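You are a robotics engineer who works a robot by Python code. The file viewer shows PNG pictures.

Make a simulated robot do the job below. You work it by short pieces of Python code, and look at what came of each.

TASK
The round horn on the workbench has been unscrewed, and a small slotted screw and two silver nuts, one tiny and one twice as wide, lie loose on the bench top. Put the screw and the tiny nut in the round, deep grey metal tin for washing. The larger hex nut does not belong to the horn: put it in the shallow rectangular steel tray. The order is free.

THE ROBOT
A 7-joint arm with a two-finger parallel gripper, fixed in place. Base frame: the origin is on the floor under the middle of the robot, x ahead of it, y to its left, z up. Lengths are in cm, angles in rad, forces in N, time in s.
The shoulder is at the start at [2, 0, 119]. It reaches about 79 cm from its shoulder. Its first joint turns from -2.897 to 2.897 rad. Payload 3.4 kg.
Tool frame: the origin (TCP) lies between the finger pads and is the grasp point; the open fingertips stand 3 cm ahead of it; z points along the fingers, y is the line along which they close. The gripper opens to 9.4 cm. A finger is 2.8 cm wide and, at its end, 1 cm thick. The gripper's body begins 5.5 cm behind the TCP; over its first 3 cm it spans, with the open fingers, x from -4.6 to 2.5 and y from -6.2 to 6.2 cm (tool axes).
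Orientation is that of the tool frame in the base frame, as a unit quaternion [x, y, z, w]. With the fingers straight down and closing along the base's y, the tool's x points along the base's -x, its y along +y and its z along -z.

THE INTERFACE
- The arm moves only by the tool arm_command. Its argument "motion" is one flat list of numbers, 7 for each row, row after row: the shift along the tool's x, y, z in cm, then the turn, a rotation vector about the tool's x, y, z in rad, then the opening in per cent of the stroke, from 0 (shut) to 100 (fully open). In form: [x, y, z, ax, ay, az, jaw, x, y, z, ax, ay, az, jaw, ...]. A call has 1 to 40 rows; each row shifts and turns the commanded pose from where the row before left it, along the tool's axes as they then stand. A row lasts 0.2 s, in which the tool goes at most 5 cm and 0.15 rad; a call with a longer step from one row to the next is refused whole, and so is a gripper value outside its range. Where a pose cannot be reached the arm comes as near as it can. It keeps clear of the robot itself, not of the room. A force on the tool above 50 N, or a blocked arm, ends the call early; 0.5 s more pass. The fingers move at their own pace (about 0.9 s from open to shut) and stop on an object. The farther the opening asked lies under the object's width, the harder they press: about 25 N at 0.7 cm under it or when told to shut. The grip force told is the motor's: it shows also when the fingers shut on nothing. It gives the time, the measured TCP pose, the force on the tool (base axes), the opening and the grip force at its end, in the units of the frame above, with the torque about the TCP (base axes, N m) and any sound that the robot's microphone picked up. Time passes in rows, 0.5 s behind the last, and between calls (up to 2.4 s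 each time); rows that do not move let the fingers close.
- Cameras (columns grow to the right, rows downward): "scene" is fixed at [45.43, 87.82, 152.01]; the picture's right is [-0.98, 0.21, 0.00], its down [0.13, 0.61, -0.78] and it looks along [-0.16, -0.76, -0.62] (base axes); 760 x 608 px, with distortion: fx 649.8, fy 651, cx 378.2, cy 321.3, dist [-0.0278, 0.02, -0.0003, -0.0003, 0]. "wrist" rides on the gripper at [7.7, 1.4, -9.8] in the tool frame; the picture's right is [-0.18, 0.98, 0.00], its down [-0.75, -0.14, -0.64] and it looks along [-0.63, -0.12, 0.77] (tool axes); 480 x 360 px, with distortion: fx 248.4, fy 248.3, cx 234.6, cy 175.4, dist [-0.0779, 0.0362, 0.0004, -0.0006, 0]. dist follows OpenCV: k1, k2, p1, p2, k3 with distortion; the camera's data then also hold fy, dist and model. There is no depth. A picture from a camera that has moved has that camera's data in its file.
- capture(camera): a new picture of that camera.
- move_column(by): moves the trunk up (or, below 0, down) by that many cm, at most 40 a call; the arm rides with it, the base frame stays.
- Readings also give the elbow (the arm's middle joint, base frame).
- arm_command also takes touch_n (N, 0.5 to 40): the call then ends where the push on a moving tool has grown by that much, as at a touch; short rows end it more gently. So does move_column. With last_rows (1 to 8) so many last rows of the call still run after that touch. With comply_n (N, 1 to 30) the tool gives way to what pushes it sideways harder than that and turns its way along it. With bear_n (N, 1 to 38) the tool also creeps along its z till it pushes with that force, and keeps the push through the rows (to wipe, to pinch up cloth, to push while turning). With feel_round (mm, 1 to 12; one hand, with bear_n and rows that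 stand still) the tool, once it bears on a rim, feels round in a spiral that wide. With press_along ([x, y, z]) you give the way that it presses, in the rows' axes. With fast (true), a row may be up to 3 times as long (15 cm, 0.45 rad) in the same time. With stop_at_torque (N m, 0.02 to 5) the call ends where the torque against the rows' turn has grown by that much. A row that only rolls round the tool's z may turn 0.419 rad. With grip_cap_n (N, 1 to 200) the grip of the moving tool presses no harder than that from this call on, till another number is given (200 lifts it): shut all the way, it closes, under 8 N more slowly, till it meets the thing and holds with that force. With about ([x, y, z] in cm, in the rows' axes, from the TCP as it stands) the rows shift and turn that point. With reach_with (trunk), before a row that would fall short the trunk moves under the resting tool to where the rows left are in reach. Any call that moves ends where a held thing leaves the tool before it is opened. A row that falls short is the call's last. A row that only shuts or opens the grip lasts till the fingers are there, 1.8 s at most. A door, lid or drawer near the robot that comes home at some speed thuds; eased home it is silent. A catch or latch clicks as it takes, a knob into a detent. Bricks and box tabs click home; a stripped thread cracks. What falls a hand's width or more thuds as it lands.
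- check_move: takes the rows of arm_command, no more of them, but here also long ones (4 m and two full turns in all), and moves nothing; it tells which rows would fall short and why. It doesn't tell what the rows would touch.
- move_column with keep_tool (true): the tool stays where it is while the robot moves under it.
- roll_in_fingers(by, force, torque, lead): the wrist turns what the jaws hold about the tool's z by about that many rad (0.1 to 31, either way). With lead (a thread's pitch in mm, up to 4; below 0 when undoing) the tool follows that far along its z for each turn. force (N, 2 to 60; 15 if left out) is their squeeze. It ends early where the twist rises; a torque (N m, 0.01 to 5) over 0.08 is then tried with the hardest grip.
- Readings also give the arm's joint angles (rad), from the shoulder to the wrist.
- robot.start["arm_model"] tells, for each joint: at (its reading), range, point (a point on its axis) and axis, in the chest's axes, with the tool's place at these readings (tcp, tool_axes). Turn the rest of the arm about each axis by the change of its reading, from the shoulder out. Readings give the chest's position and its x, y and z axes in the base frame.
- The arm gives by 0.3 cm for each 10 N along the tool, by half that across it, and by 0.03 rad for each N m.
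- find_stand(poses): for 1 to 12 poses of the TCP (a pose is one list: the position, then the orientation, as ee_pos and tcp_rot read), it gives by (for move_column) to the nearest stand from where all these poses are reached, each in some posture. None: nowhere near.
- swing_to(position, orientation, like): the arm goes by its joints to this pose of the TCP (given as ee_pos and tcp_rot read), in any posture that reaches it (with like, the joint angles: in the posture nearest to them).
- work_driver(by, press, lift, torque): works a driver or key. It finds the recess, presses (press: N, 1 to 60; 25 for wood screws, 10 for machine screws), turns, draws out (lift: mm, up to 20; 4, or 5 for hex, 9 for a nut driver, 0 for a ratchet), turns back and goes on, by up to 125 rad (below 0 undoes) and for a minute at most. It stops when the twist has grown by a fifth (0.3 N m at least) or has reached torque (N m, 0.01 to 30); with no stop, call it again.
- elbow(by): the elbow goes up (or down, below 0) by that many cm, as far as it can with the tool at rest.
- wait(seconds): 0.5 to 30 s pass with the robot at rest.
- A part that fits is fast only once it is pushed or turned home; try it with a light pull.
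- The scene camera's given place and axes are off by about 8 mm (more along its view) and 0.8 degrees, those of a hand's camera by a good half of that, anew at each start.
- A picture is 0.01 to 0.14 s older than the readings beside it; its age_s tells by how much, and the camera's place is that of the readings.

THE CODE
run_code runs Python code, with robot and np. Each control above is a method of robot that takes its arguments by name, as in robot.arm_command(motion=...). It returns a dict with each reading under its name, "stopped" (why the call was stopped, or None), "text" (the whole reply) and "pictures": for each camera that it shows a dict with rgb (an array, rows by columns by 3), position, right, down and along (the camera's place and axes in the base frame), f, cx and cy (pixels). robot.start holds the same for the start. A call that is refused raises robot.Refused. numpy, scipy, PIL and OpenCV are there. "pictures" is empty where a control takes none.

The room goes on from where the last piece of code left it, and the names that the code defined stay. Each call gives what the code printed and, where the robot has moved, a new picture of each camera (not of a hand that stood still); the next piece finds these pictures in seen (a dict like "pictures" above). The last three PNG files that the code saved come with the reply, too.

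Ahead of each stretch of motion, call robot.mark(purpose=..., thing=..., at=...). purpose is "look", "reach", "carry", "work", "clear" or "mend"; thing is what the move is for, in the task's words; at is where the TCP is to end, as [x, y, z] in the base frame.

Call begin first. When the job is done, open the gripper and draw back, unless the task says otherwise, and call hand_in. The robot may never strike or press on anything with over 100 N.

Request:
begin()

```text
The code runs in /workdir/runs/start0.
clock: 0.0
ee_pos: [16.98, 29.27, 122.15]
tcp_rot: [0.0, 1.0, 0.0, 0.0]
contact_force: [-0.3, 0.6, -0.1]
wrist_torque: [0.0, 0.01, 0.03]
opening: 9.39
grasp_force: 0.0
joint angles: [-1.061, 0.14, 0.042, 1.864, 0.014, 1.136, 1.091]
elbow: [5.57, 7.22, 150.44]
trunk travel left (down, up): [-31.0, 7.6]
chest position: [0.15, 0.24, 118.86]
chest axes: [[1.0, 0.0, -0.0006], [0.0, 1.0, -0.0016], [0.0006, 0.0016, 1.0]]
at 0 s; pictures: scene, wrist
```

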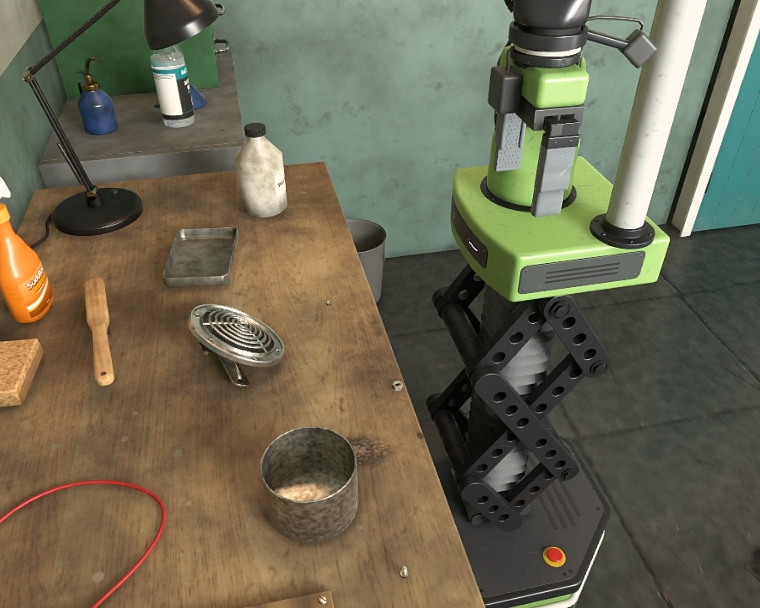

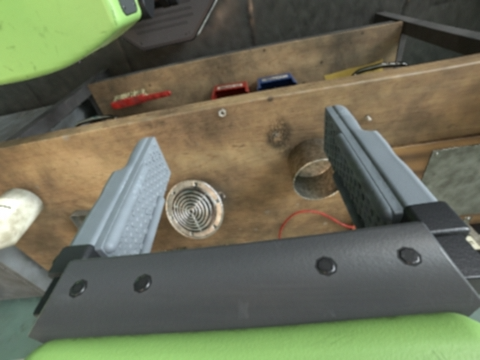

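```python
import cv2, json
from PIL import Image
print({k:v for k,v in robot.start.items() if k not in('pictures',)})
P0=robot.start['pictures']
for k,p in P0.items():
    print(k,{a:b for a,b in p.items() if a!='rgb'})
def crop(p,u,v,r,s,name=None):
    im=Image.fromarray(np.asarray(p['rgb']).astype(np.uint8)).crop((u-r,v-r,u+r,v+r)).resize((2*r*s,2*r*s),Image.BICUBIC)
    if name: im.save(name)
    return im
ims=[crop(P0['scene'],u,v,20,10) for u,v in [(328,302),(397,386),(404,572),(322,598)]]
W=Image.new('RGB',(800,800))
for i,im in enumerate(ims): W.paste(im,((i%2)*400,(i//2)*400))
W.save('a.png')
Image.fromarray(P0['scene']['rgb']).resize((1520,1216),Image.BICUBIC).save('b.png')
Image.fromarray(P0['wrist']['rgb']).resize((1440,1080),Image.BICUBIC).save('c.png')
```

```text
{'stopped': None, 'text': 'clock: 0.0\nee_pos: [16.98, 29.27, 122.15]\ntcp_rot: [0.0, 1.0, 0.0, 0.0]\ncontact_force: [-0.3, 0.6, -0.1]\nwrist_torque: [0.0, 0.01, 0.03]\nopening: 9.39\ngrasp_force: 0.0\njoint angles: [-1.061, 0.14, 0.042, 1.864, 0.014, 1.136, 1.091]\nelbow: [5.57, 7.22, 150.44]\ntrunk travel left (down, up): [-31.0, 7.6]\nchest position: [0.15, 0.24, 118.86]\nchest axes: [[1.0, 0.0, -0.0006], [0.0, 1.0, -0.0016], [0.0006, 0.0016, 1.0]]', 'clock': 0.0, 'ee_pos': [16.98, 29.27, 122.15], 'tcp_rot': [0.0, 1.0, 0.0, 0.0], 'contact_force': [-0.3, 0.6, -0.1], 'wrist_torque': [0.0, 0.01, 0.03], 'opening': 9.39, 'grasp_force': 0.0, 'joint angles': [-1.061, 0.14, 0.042, 1.864, 0.014, 1.136, 1.091], 'elbow': [5.57, 7.22, 150.44], 'trunk travel left (down, up)': [-31.0, 7.6], 'chest position': [0.15, 0.24, 118.86], 'chest axes': [[1.0, 0.0, -0.0006], [0.0, 1.0, -0.0016], [0.0006, 0.0016, 1.0]], 'arm_model': {'at': [-1.06099, 0.14015, 0.04259, 1.86436, 0.01361, 1.13656, 1.09083], 'range': [[-2.86234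, 2.86234], [-1.46608, 2.05949], [-2.56563, 2.56563], [0.03491, 2.56563], [-1.46608, 1.46608], [-2.00713, 2.00713], [-3.00197, 3.00197]], 'point': [[1.94, -0.16, -15.35], [1.93, -0.19, 0.08], [2.59, 0.98, 9.64], [5.65, 6.74, 31.49], [13.86, 23.06, 26.86], [16.86, 28.84, 23.85], [16.87, 28.86, 16.85]], 'axis': [[0.0006, 0.0016, -1.0], [-0.8729, 0.488, 0.0003], [0.0676, 0.1204, 0.9904], [-0.8927, 0.4507, 0.0062], [-0.1937, -0.3713, -0.9081], [-0.887, 0.4617, 0.0004], [0.0006, 0.0021, -1.0]], 'slides': [False, False, False, False, False, False, False], 'tcp': [16.88, 28.89, 3.35], 'tool_axes': [[-1.0, 0.0, -0.0006], [0.0, 1.0, 0.0021], [0.0006, 0.0021, -1.0]]}}
scene {'position': array([ 45.43,  87.82, 152.01]), 'right': array([-0.978 ,  0.2085,  0.    ]), 'down': array([ 0.1303,  0.6113, -0.7806]), 'along': array([-0.1628, -0.7634, -0.625 ]), 'f': 649.8, 'cx': 378.2, 'cy': 321.3, 'fy': 651.0, 'dist': array([-0.0278,  0.02  , -0.0003, -0.0003,  0.    ]), 'model': 'radial', 'age_s': 0.091}
wrist {'position': array([  9.29,  30.7 , 131.98]), 'right': array([ 1.838e-01,  9.829e-01, -4.000e-04]), 'down': array([ 0.7538, -0.1407,  0.6419]), 'along': array([ 0.6308, -0.1183, -0.7668]), 'f': 248.4, 'cx': 234.6, 'cy': 175.4, 'fy': 248.3, 'dist': array([-0.0779,  0.0362,  0.0004, -0.0006,  0.    ]), 'model': 'radial', 'age_s': 0.101}
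at 0 s; pictures: a.png, b.png, c.png
```

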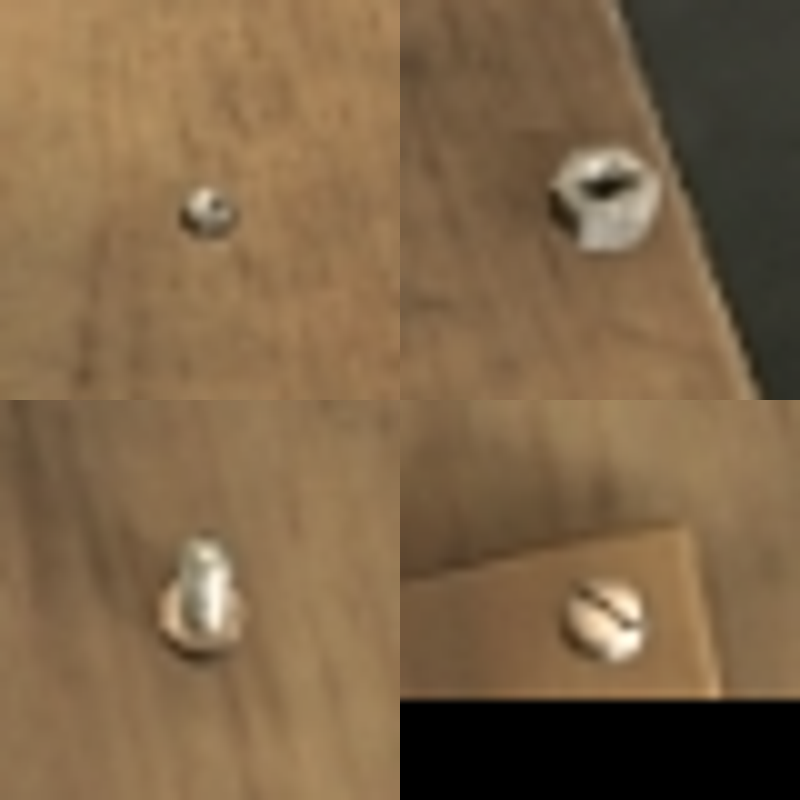

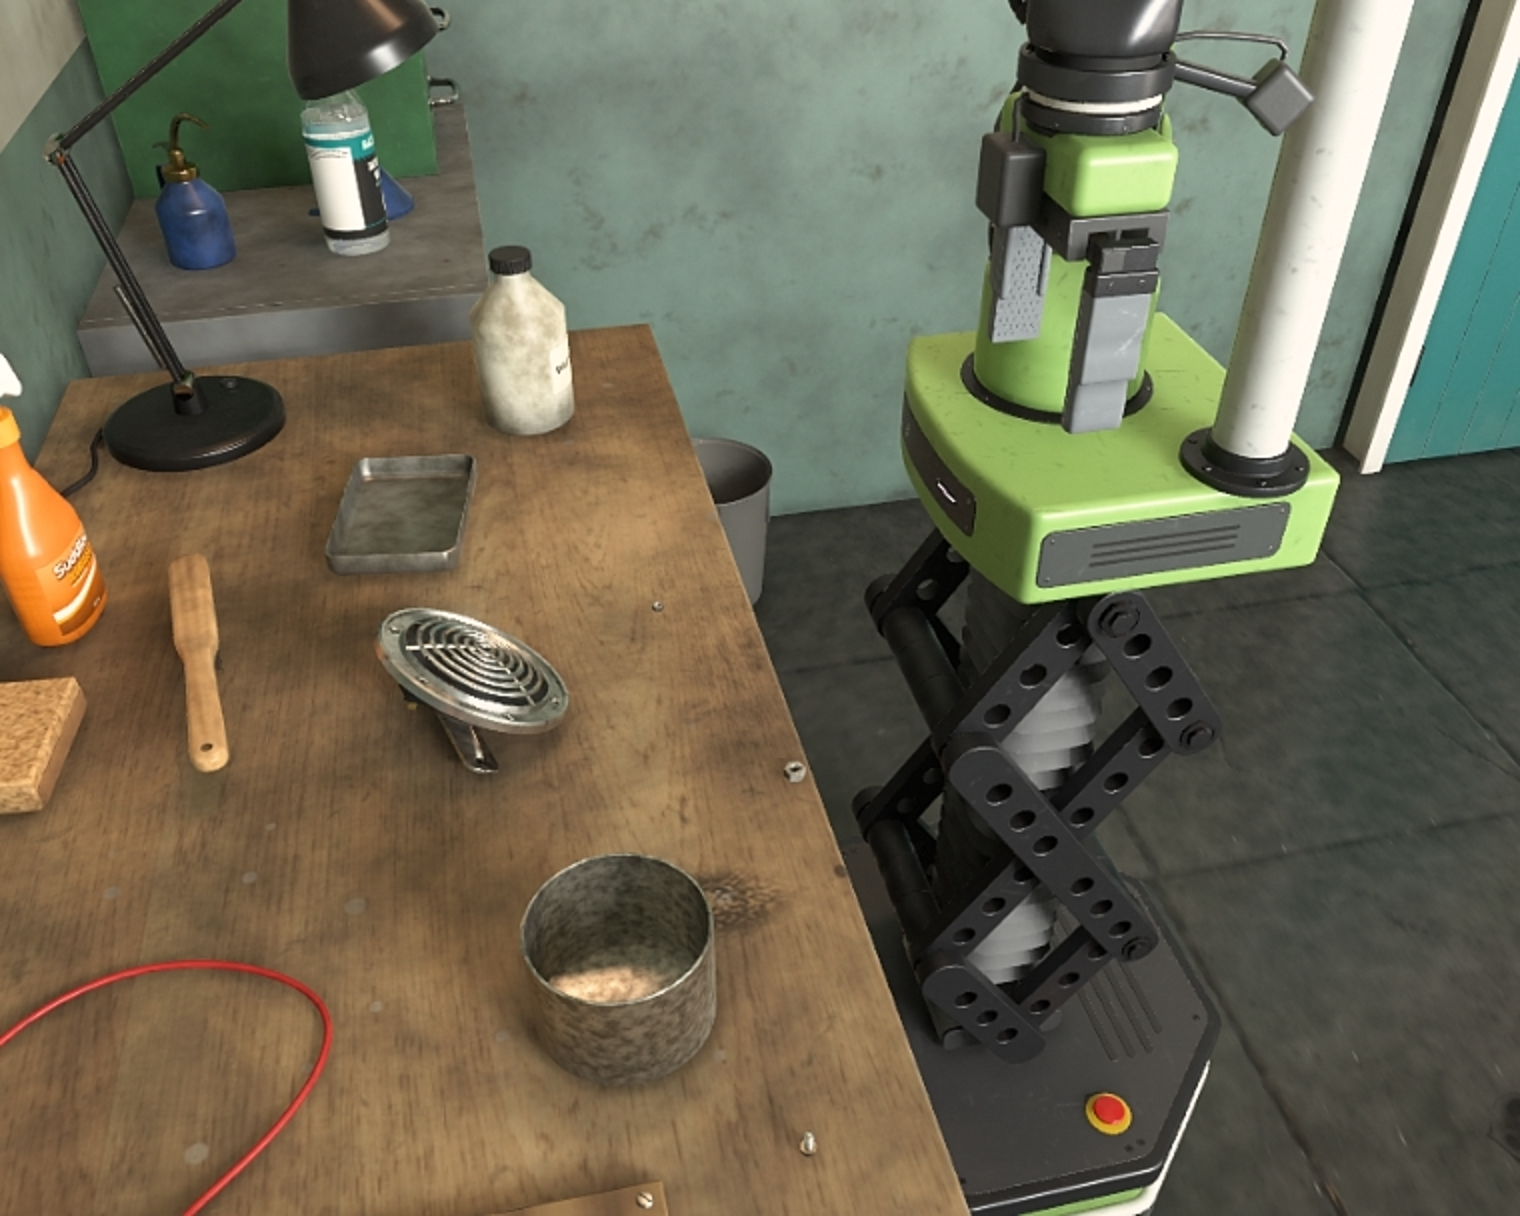

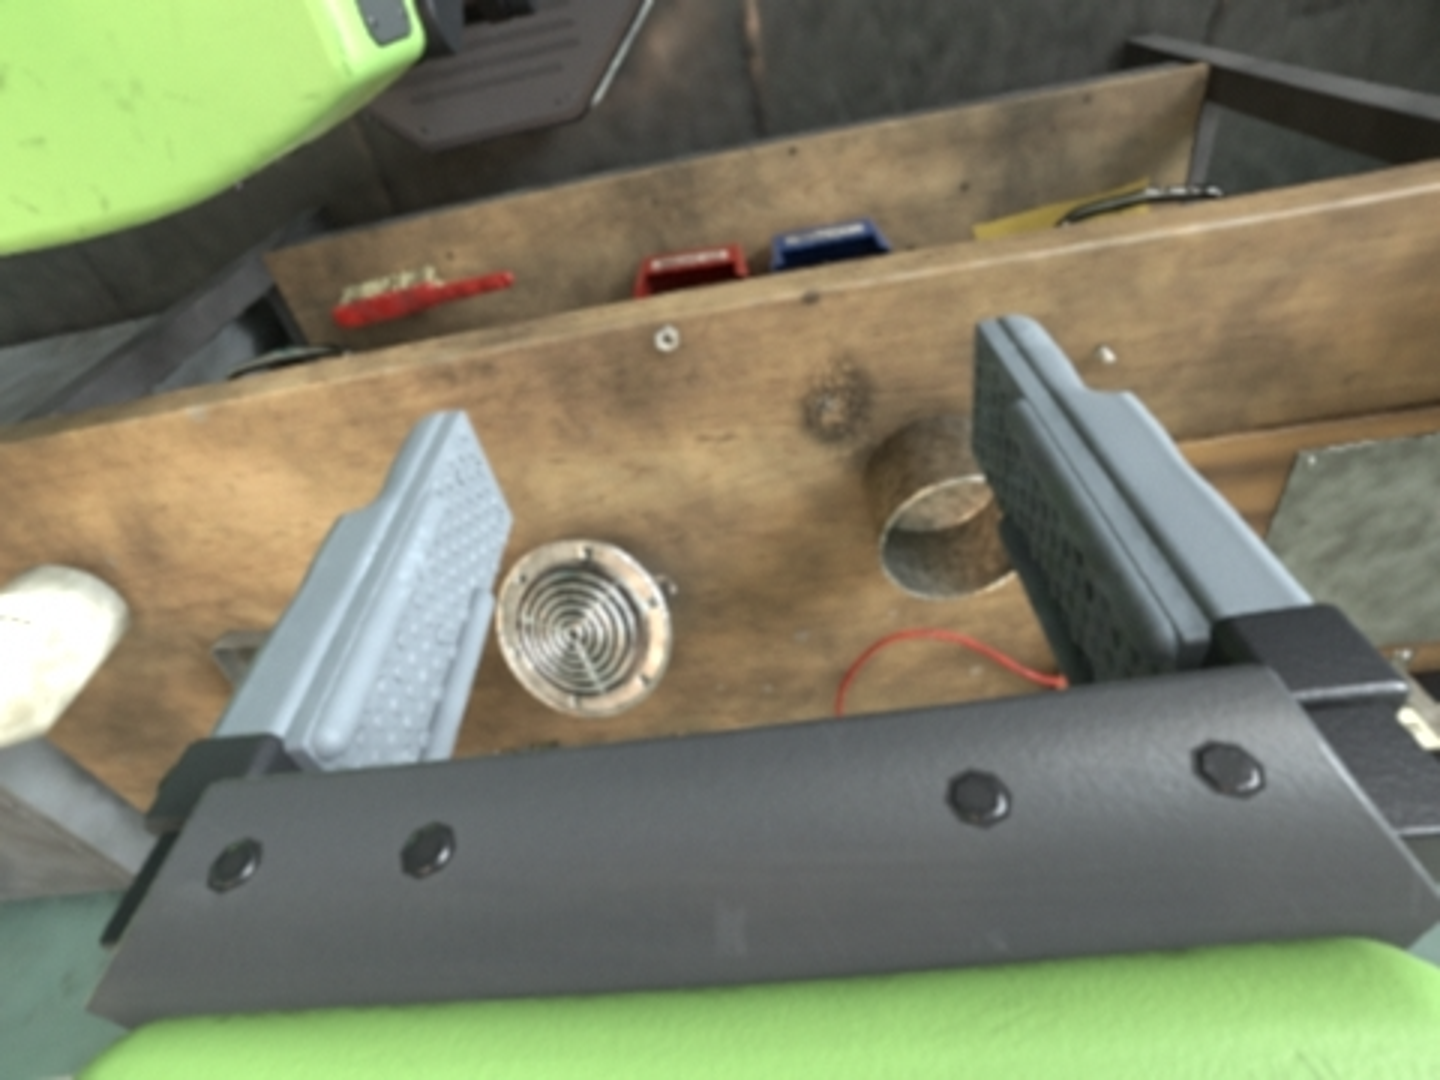

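```python
from scipy.spatial.transform import Rotation as Rot
def K(p): return np.array([[p['f'],0,p['cx']],[0,p.get('fy',p['f']),p['cy']],[0,0,1.]])
def Rc(p):
    R=np.array([p['right'],p['down'],p['along']],float).T
    U,_,Vt=np.linalg.svd(R); return U@Vt
def ray(p,u,v):
    x=cv2.undistortPoints(np.array([[[u,v]]],float),K(p),np.array(p['dist'],float))[0,0]
    d=Rc(p)@np.array([x[0],x[1],1.]); return np.array(p['position'],float),d/np.linalg.norm(d)
def onz(p,u,v,z):
    o,d=ray(p,u,v); return o+d*(z-o[2])/d[2]
def proj(p,X):
    Xc=(np.atleast_2d(X)-p['position'])@Rc(p)
    return cv2.projectPoints(Xc.astype(float),np.zeros(3),np.zeros(3),K(p),np.array(p['dist'],float))[0][:,0]
def tri(rays):
    A=np.zeros((3,3));b=np.zeros(3)
    for o,d in rays:
        M=np.eye(3)-np.outer(d,d);A+=M;b+=M@o
    X=np.linalg.solve(A,b)
    return X,[np.linalg.norm(np.cross(X-o,d)) for o,d in rays]
np.set_printoptions(precision=3,suppress=True)
S=P0['scene'];Wc=P0['wrist']
print('bignut',tri([ray(S,397.2,385.5),ray(Wc,666/3-.33,339/3-.33)]))
print('screw',tri([ray(S,404,572),ray(Wc,1106/3-.33,355/3-.33)]))
print('horn',tri([ray(S,241.5,325),ray(Wc,576/3-.33,634/3-.33)]))
print('knot',tri([ray(S,420,435),ray(Wc,811/3-.33,297/3-.33)]))
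for z in (74,76,78,80):
    print(z,[onz(S,*uv,z) for uv in [(397,387),(404,573),(328.3,303),(325,162),(485,607)]])
```

```text
bignut (array([29.327, 24.505, 88.375]), [np.float64(0.13448628848967942), np.float64(0.13448628848969035)])
screw (array([35.205, 52.304, 88.73 ]), [np.float64(0.14802971616403157), np.float64(0.14802971616403954)])
horn (array([49.527, 13.139, 93.576]), [np.float64(0.040840433482335944), np.float64(0.0408404334823434)])
knot (array([28.418, 33.773, 88.062]), [np.float64(0.050360403707728776), np.float64(0.05036040370772922)])
74 [array([25.708, 10.714, 74.   ]), array([32.719, 44.298, 74.   ]), array([ 33.616, -15.226,  74.   ]), array([ 24.829, -79.508,  74.   ]), array([23.95 , 50.878, 74.   ])]
76 [array([26.214, 12.691, 76.   ]), array([33.045, 45.414, 76.   ]), array([ 33.919, -12.584,  76.   ]), array([ 25.357, -75.218,  76.   ]), array([24.5  , 51.825, 76.   ])]
78 [array([26.72 , 14.668, 78.   ]), array([33.371, 46.53 , 78.   ]), array([34.222, -9.942, 78.   ]), array([ 25.886, -70.928,  78.   ]), array([25.051, 52.772, 78.   ])]
80 [array([27.225, 16.645, 80.   ]), array([33.697, 47.646, 80.   ]), array([34.524, -7.3  , 80.   ]), array([ 26.414, -66.638,  80.   ]), array([25.602, 53.719, 80.   ])]
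at 0 s; pictures: none, as the robot has not moved
```

```python
z=88.0
for n,uv,h in [('big',(397.3,385.5),.3),('screw',(404,573),.2),('tiny',(328.3,302.7),.15),('edge1',(325,162),0),('edge2',(485,607),0),('edge3',(404,385),0),
   ('tray',(181,229),2),('tray',(238,227),2),('tray',(228,276),2),('tray',(163,279),2),('traybot',(166,287),0),('traybot',(226,285),0),('tinbottom front',(312,542),0),
   ('bottle',(264,217),0),('horn foot',(241,386),0),('lamp base',(97,215),1)]:
    print(n,onz(S,*uv,z+h))
# tin rim
rim=[(261.5,470),(310,427.5),(357,462),(308,502.5),(275,440),(345,440),(275,493),(345,488)]
for h in (6,7,8,9,10):
    pts=np.array([onz(S,*uv,z+h)[:2] for uv in rim])
    A=np.c_[2*pts,np.ones(len(pts))];s=np.linalg.lstsq(A,(pts**2).sum(1),rcond=None)[0]
    print(h,s[:2],np.sqrt(s[2]+s[0]**2+s[1]**2))
rimw=[(882/3,545/3),(935/3,597/3),(975/3,478/3),(910/3,497/3),(1000/3,578/3),(897/3,583/3)]
for h in (6,7,8,9,10):
    pts=np.array([onz(Wc,*uv,z+h)[:2] for uv in rimw])
    A=np.c_[2*pts,np.ones(len(pts))];s=np.linalg.lstsq(A,(pts**2).sum(1),rcond=None)[0]
    print('w',h,s[:2],np.sqrt(s[2]+s[0]**2+s[1]**2))
# average several scene captures
def avg(cam,n=6):
    ps=[robot.capture(camera=cam)['pictures'][cam] for _ in range(n)]
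    p=dict(ps[-1]); p['rgb']=np.mean([q['rgb'].astype(float) for q in ps],0).round().astype(np.uint8); return p
Sa=avg('scene'); Wa=avg('wrist')
ims=[crop(Sa,u,v,12,16) for u,v in [(328,302),(397,386),(404,572)]]+[crop(Wa,u,v,12,16) for u,v in [(222,113),(368,118)]]
W=Image.new('RGB',(384*3,768))
for i,im in enumerate(ims): W.paste(im,((i%3)*384,(i//3)*384))
W.save('a.png')
crop(Sa,310,485,70,6,'b.png')
```

```text
big [29.214 24.568 88.3  ]
screw [35.033 52.22  88.2  ]
tiny [35.747  3.385 88.15 ]
edge1 [ 28.526 -49.479  88.   ]
edge2 [27.805 57.507 88.   ]
edge3 [28.194 24.369 88.   ]
tray [ 59.452 -22.396  90.   ]
tray [ 49.022 -20.882  90.   ]
tray [51.352 -5.01  90.   ]
tray [62.003 -6.401 90.   ]
traybot [61.932 -6.905 88.   ]
traybot [51.96  -5.363 88.   ]
tinbottom front [44.099 46.364 88.   ]
bottle [ 43.945 -27.207  88.   ]
horn foot [50.618 19.808 88.   ]
lamp base [ 75.985 -33.165  89.   ]
6 [43.236 40.233] 5.317532451843734
7 [43.274 41.053] 5.225866662292487
8 [43.311 41.873] 5.134200872741911
9 [43.349 42.694] 5.042535083191048
10 [43.387 43.514] 4.950869293640801
w 6 [44.98 41.61] 5.321958684034862
w 7 [44.04  41.323] 5.18183338956318
w 8 [43.101 41.036] 5.041708095091602
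w 9 [42.161 40.749] 4.901582800620392
w 10 [41.221 40.461] 4.761457506148722
at 0 s; pictures: a.png, b.png
```

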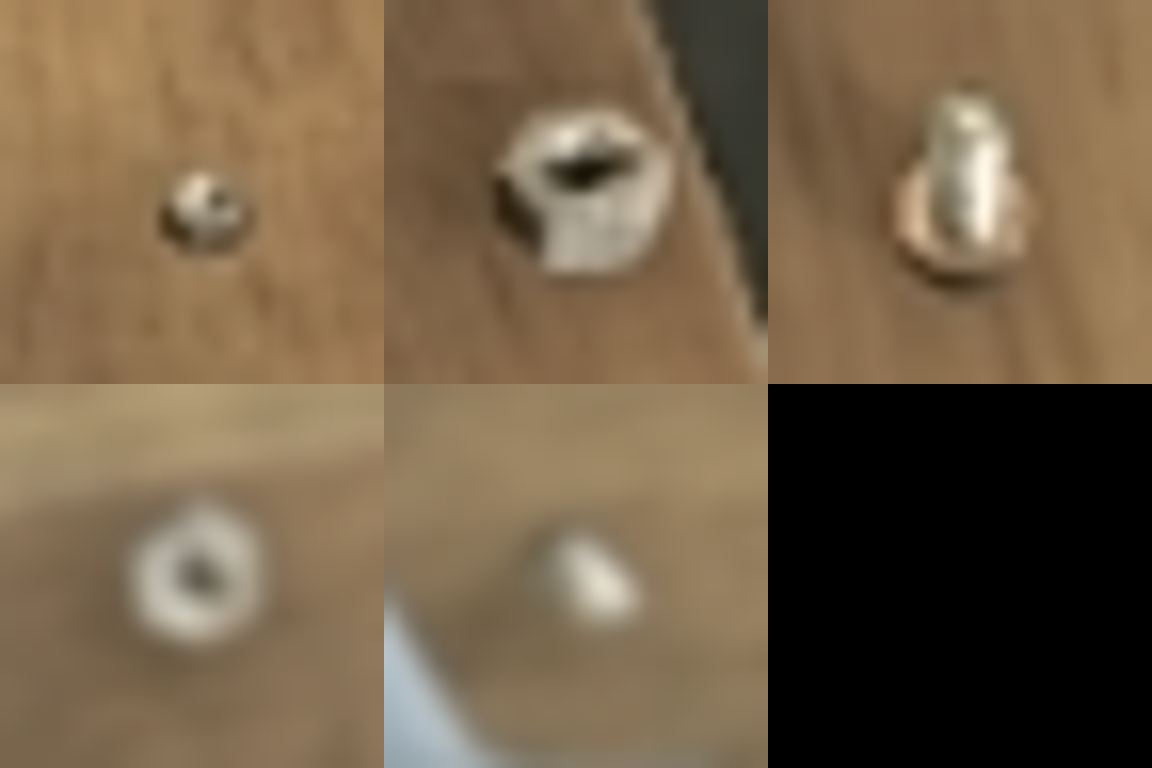

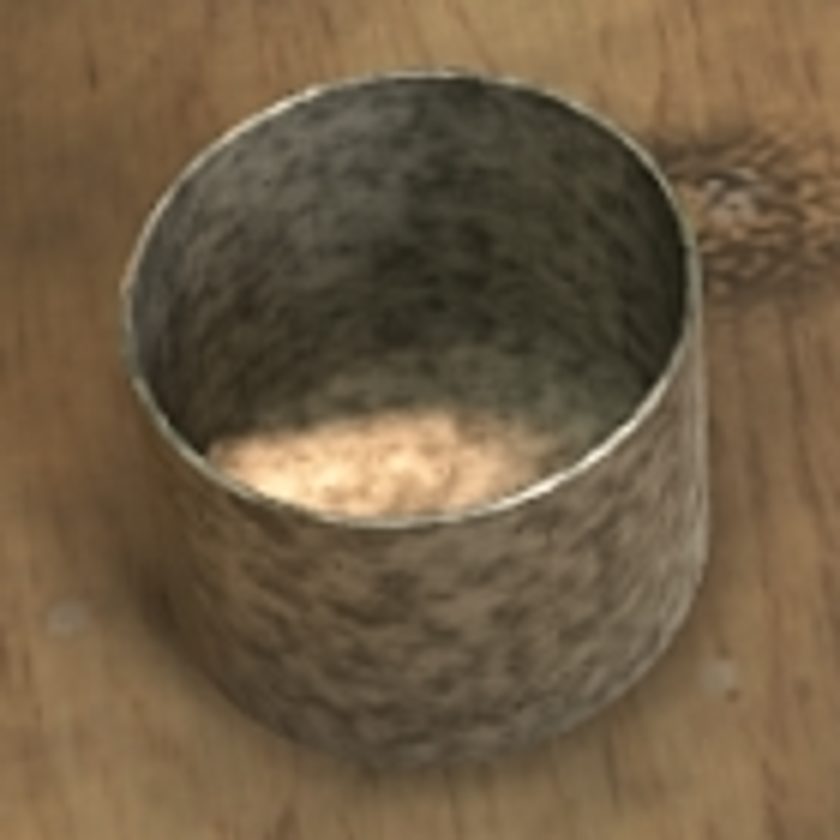

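```python
crop(Sa,535,160,70,7,'a.png')
def draw(p,pts,box,s,name):
    u0,v0,u1,v1=box
    im=np.array(Image.fromarray(p['rgb']).crop(box).resize(((u1-u0)*s,(v1-v0)*s),Image.BICUBIC))
    for u,v in pts:
        cv2.circle(im,(int(round((u-u0+.5)*s)),int(round((v-v0+.5)*s))),3,(255,0,0),-1)
    Image.fromarray(im).save(name)
st=robot.start
R0=Rot.from_quat(st['tcp_rot']);p0=np.array(st['ee_pos'])
tips=[p0+R0.apply([x,y,3]) for x in(-1.4,1.4) for y in(-4.7,-5.7,4.7,5.7)]
draw(Wa,proj(Wa,np.array(tips)),(100,80,400,260),4,'b.png')
draw(Sa,proj(Sa,np.array(tips)),(465,90,605,230),7,'a.png')
q=[0,1,0,0]
print(robot.find_stand(poses=[[29.2,24.5,91]+q,[55.5,-13.7,92]+q,[35.7,3.4,91]+q,[43.3,41.3,92]+q,[35,52.2,91]+q,[43.3,41.3,104]+q,[45,5,106]+q]))
```

```text
{'stopped': None, 'text': 'by: None', 'by': None, 'pictures': {}}
at 0 s; pictures: scene, wrist, b.png, a.png
```

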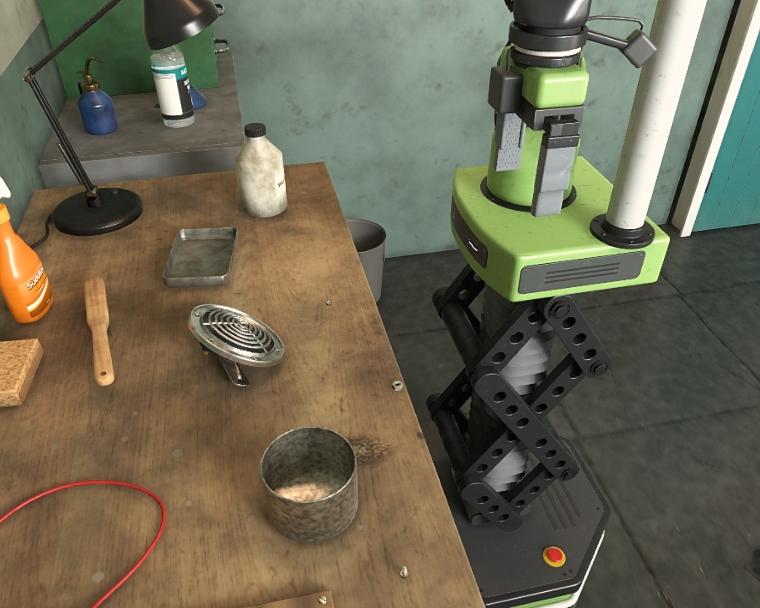

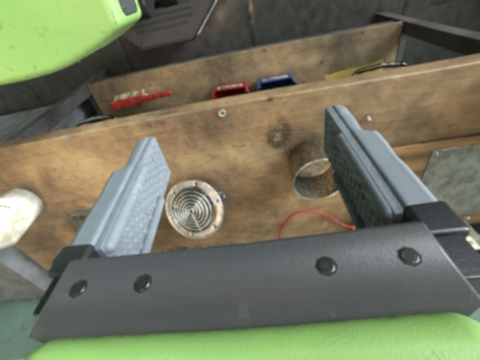

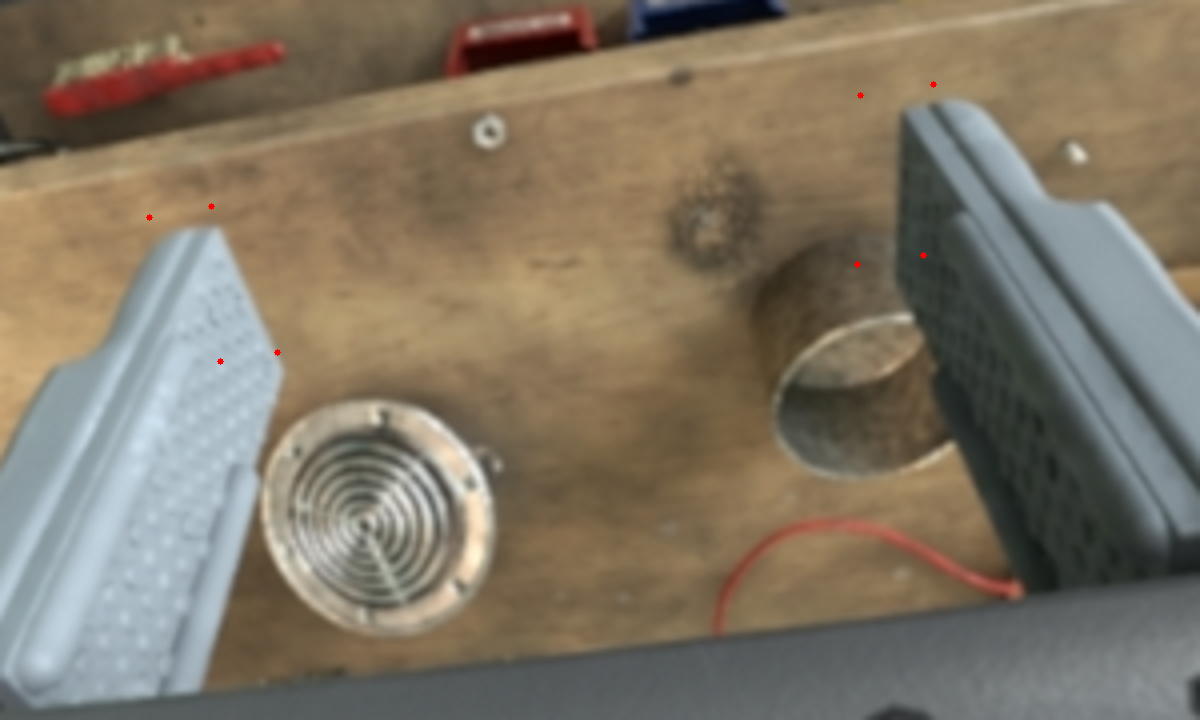

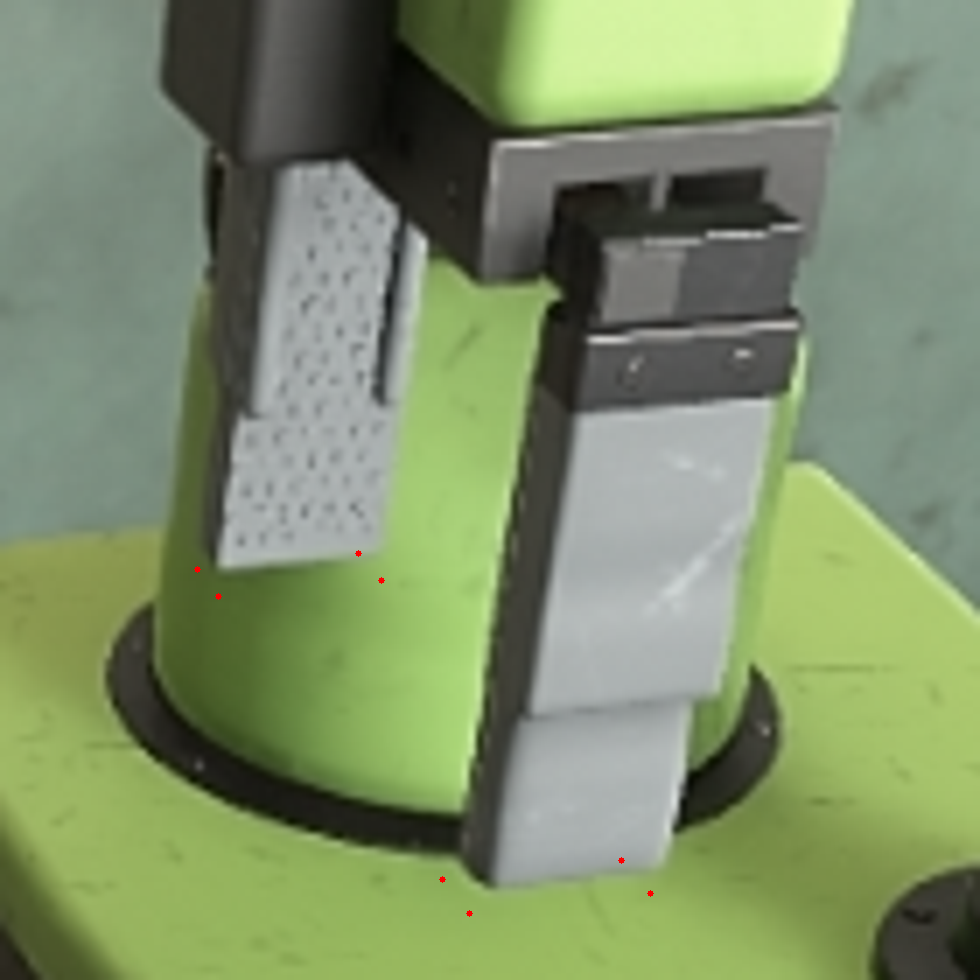

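```python
def Rdown(yaw_deg): return Rot.from_euler('z',yaw_deg,degrees=True)*Rot.from_quat([0,1,0,0])
for n,p in [('big',[29.2,24.5,91]),('tray',[55.5,-13.7,92]),('tiny',[35.7,3.4,91]),('tin',[43.3,41.3,92]),('screw',[35,52.2,91]),('overtin',[43.3,41.3,104]),('mid',[45,5,106])]:
    print(n,[(y,robot.find_stand(poses=[p+list(Rdown(y).as_quat())])['by']) for y in (-90,-45,0,45,90,180)])
def row(pa,Ra,pb,Rb,jaw):
    return list(Ra.inv().apply(np.array(pb)-pa))+list((Ra.inv()*Rb).as_rotvec())+[jaw]
for n,p in [('big',[29.2,24.5,91]),('tray',[55.5,-13.7,92]),('tiny',[35.7,3.4,91]),('tin',[43.3,41.3,92]),('screw',[35,52.2,91])]:
    print(n,robot.check_move(motion=[float(x) for x in row(p0,R0,p,R0,40)])['text'])
```

```text
big [(-90, 0.0), (-45, 0.0), (0, 0.0), (45, 0.0), (90, 0.0), (180, 0.0)]
tray [(-90, -10.0), (-45, -10.0), (0, -10.0), (45, -10.0), (90, -10.0), (180, -10.0)]
tiny [(-90, 0.0), (-45, 0.0), (0, 0.0), (45, 0.0), (90, 0.0), (180, 0.0)]
tin [(-90, None), (-45, None), (0, None), (45, None), (90, None), (180, None)]
screw [(-90, None), (-45, None), (0, None), (45, None), (90, None), (180, None)]
overtin [(-90, None), (-45, None), (0, None), (45, None), (90, None), (180, None)]
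mid [(-90, 0.0), (-45, 0.0), (0, 0.0), (45, 0.0), (90, 0.0), (180, 0.0)]
big every row is in reach
tray every row is in reach
tiny every row is in reach
tin would fall short: row 1 (row 1: the arm is stretched; short by 0.5 cm and 0.0 rad; the last pose is in reach with the trunk moved by -5.0 cm; with reach_with the robot looks for a place from which the rows are in reach)
screw would fall short: row 1 (row 1: the arm is stretched; short by 5.0 cm and 0.0 rad; no clear posture reaches the last pose from here; it does with the tool turned by [0.524, 0.0, 0.0] rad about the base axes; with reach_with the robot looks for a place from which the rows are in reach)
at 0 s; pictures: scene, wrist
```

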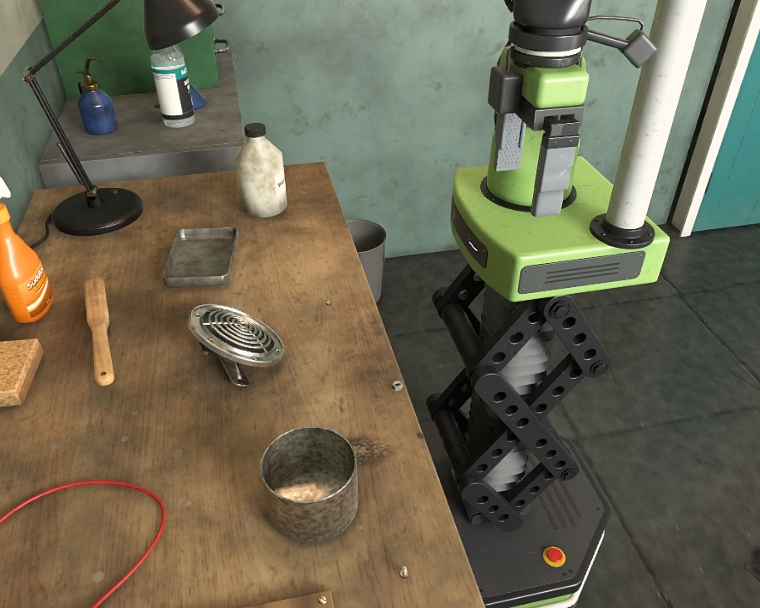

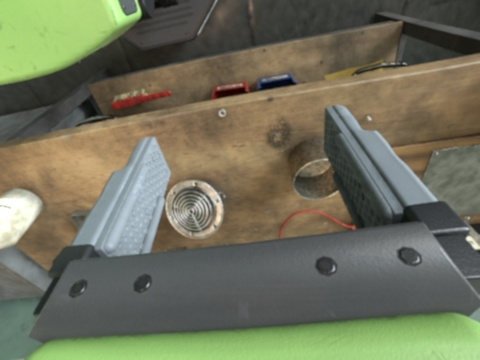

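```python
from scipy.spatial.transform import Slerp
from scipy.interpolate import CubicSpline
cur={'p':p0.copy(),'R':R0,'jaw':100.,'r':robot.start}
log=[]
def brief(r):
    print({k:r.get(k) for k in('stopped','clock','ee_pos','tcp_rot','contact_force','wrist_torque','opening','grasp_force','joint angles','chest position')})
    for l in r['text'].split('\n'):
        if not any(l.startswith(k) for k in('clock','ee_pos','tcp_rot','contact_force','wrist_torque','opening','grasp_force','joint angles','chest','elbow','trunk')): print('  >',l)
def bez(P,t):
    P=[np.array(x,float) for x in P]
    while len(P)>1: P=[a*(1-t)+b*t for a,b in zip(P[:-1],P[1:])]
    return P[0]
def plan(ctrl,R1=None,jaw=None,vmax=4.0,wmax=0.11,jw=(0,1),rw=(0,1),nmin=3,start=None):
    s0=start or cur
    R1=R1 if R1 is not None else s0['R']; jaw=s0['jaw'] if jaw is None else jaw
    C=[s0['p']]+list(ctrl); ts=np.linspace(0,1,400); pts=np.array([bez(C,t) for t in ts])
    L=np.r_[0,np.cumsum(np.linalg.norm(np.diff(pts,axis=0),axis=1))]
    ang=(s0['R'].inv()*R1).magnitude()
    sl=Slerp([0,1],Rot.concatenate([s0['R'],R1]))
    n=nmin
    while True:
        t=(np.arange(n)+.5)/n; a=min(.5,3.0/n)
        v=np.sin(np.pi/2*np.clip(np.minimum(t,1-t)/a,0,1)); s=np.cumsum(v)/v.sum()
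        fr=np.clip((s-rw[0])/(rw[1]-rw[0]),0,1)
        if np.diff(np.r_[0,s]).max()*L[-1]<=vmax and np.diff(np.r_[0,fr]).max()*ang<=wmax: break
        n+=1
    out=[]
    for si,f in zip(s,fr):
        p=np.array([np.interp(si*L[-1],L,pts[:,k]) for k in range(3)]) if L[-1]>1e-9 else pts[-1]
        out.append((p,sl(f),s0['jaw']+(jaw-s0['jaw'])*np.clip((si-jw[0])/(jw[1]-jw[0]),0,1)))
    return out
def rows(path,start=None):
    s0=start or cur; p,R=s0['p'],s0['R'];m=[]
    for q,Q,j in path:
        m+=row(p,R,q,Q,j);p,R=q,Q
    return [round(float(x),5) for x in m]
def go(path,check=True,**kw):
    m=rows(path)
    if check:
        c=robot.check_move(motion=m)['text']
        if 'every row is in reach' not in c:
            print('NOT MOVED:',c);return None
    r=robot.arm_command(motion=m,**kw)
    cur.update(p=np.array(r['ee_pos']),R=Rot.from_quat(r['tcp_rot']),jaw=float(path[-1][2]),r=r,aim=path[-1])
    brief(r);print('err',cur['p']-path[-1][0],(cur['R']*path[-1][1].inv()).as_rotvec(),'rows',len(path))
    log.append(r);return r
views=[dict(name='start',W=Wa,S=Sa,p=p0.copy(),R=R0,op=9.39)]
def snap(name,n=5):
    v=dict(name=name,W=avg('wrist',n),S=avg('scene',n),p=cur['p'].copy(),R=cur['R'],op=cur['r']['opening']);views.append(v);return v
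tgt=[29.3,24.5,96.0]
robot.mark(purpose='reach',thing='larger hex nut',at=[29.3,24.5,91.1])
r=go(plan([[27,25.4,113],[29.3,24.5,104],tgt],Rdown(-12),jaw=34,jw=(0,.8),rw=(0,.85)))
v1=snap('pre big')
draw(v1['W'],proj(v1['W'],np.array([v1['p']+v1['R'].apply([x,y*v1['op']/2,3]) for x in(-1.4,1.4) for y in(-1,1)]+[[29.3,24.5,88.4]])),(160,60,330,210),7,'a.png')
```

```text
{'stopped': None, 'clock': 3.1, 'ee_pos': [29.25, 24.51, 96.19], 'tcp_rot': [0.104, 0.995, -0.001, 0.001], 'contact_force': [-0.9, -0.4, 0.5], 'wrist_torque': [-0.03, 0.04, 0.01], 'opening': 3.17, 'grasp_force': 0.1, 'joint angles': [-0.778, 0.761, -0.075, 2.047, -0.052, 0.333, 0.948], 'chest position': [0.15, 0.11, 118.93]}
  > joints allow a turn about the tool's z of: [2.094, -4.014]
err [-0.05  0.01  0.19] [-0.002 -0.002  0.001] rows 10
at 3 s; pictures: scene, wrist, a.png
```

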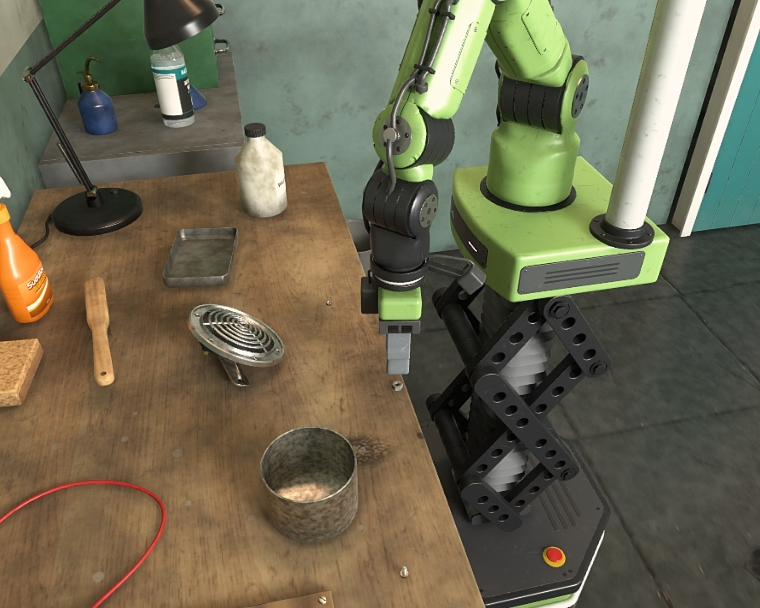

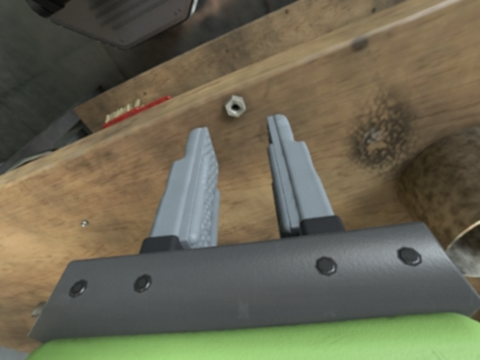

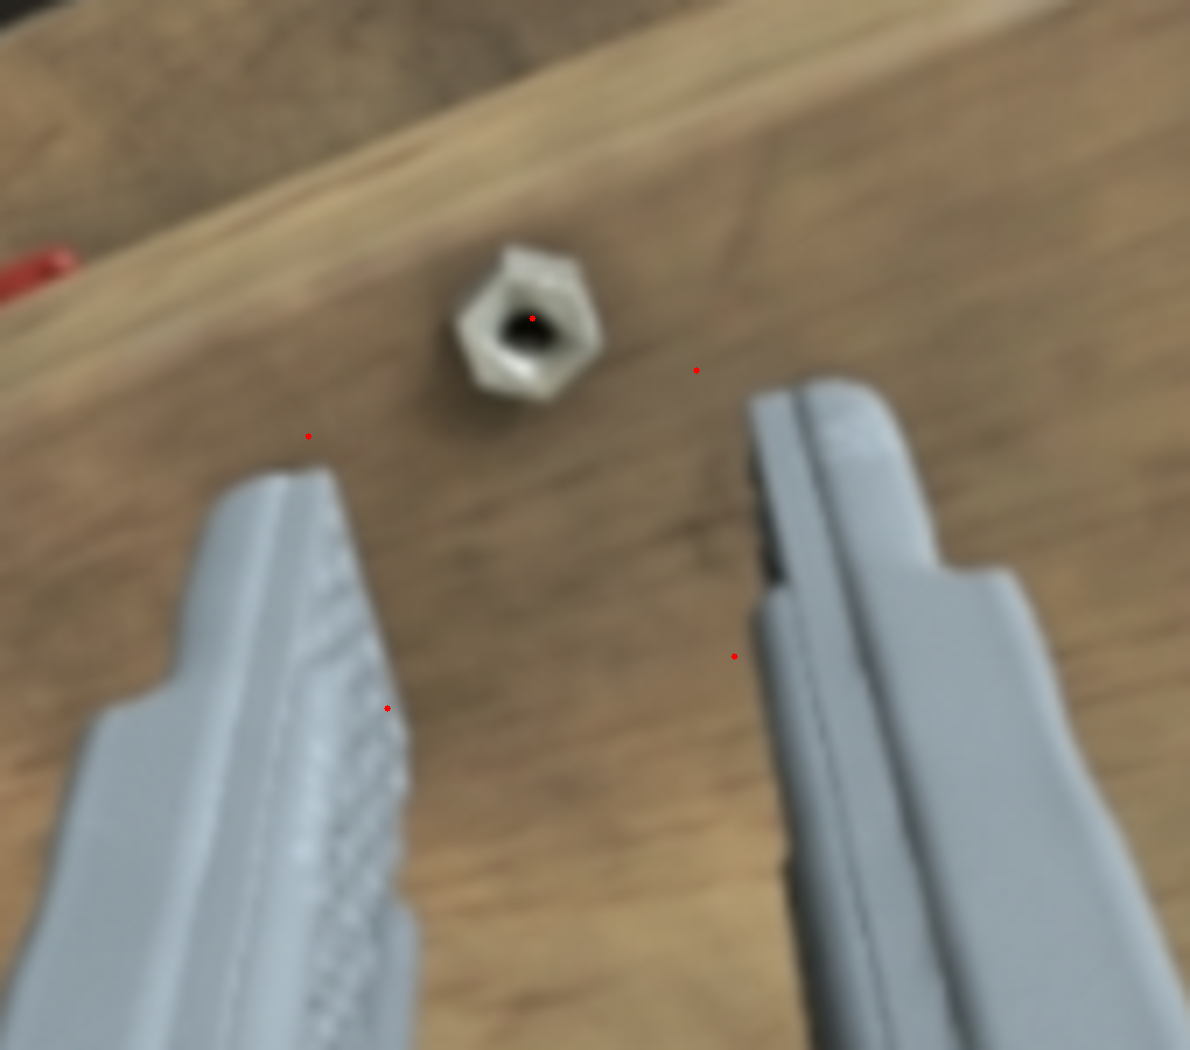

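```python
from scipy.optimize import least_squares
def toolR(v):
    # tool rotation from the camera's axes (finer than the quaternion)
    return Rc(v['W'])@Rct.T
Rct=R0.as_matrix().T@Rc(Wa); pct=R0.inv().apply(Wa['position']-p0)
print(pct, v1['R'].inv().apply(v1['W']['position']-v1['p']))
def corr(p,x):
    q=dict(p);R=Rc(p);q['position']=np.array(p['position'])+R@x[:3];R2=R@Rot.from_rotvec(x[3:6]).as_matrix()
    q['right'],q['down'],q['along']=R2.T;return q
def ortho(p,x0,x1,y0,y1,z,res):
    xs=np.arange(x0,x1,res);ys=np.arange(y0,y1,res)
    X,Y=np.meshgrid(xs,ys,indexing='ij')
    uv=proj(p,np.c_[X.ravel(),Y.ravel(),np.full(X.size,z)]).reshape(X.shape+(2,)).astype(np.float32)
    return cv2.remap(p['rgb'],uv[...,0],uv[...,1],cv2.INTER_CUBIC)
o=[ortho(p,26,46,-2,58,88,0.05) for p in (Sa,Wa,v1['W'])]
Image.fromarray(np.vstack(o)).save('a.png')
ims=[crop(v1['W'],u,v,16,12) for u,v in [(235,106),(84,224),(360,45)]]+[crop(Wa,270,99,16,12),crop(Sa,420,435,16,12),crop(v1['S'],398,368,16,12)]
W=Image.new('RGB',(384*3,768))
for i,im in enumerate(ims): W.paste(im,((i%3)*384,(i//3)*384))
W.save('b.png')
```

```text
[ 7.69  1.43 -9.83] [ 7.635  1.39  -9.739]
at 3 s; pictures: a.png, b.png
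```

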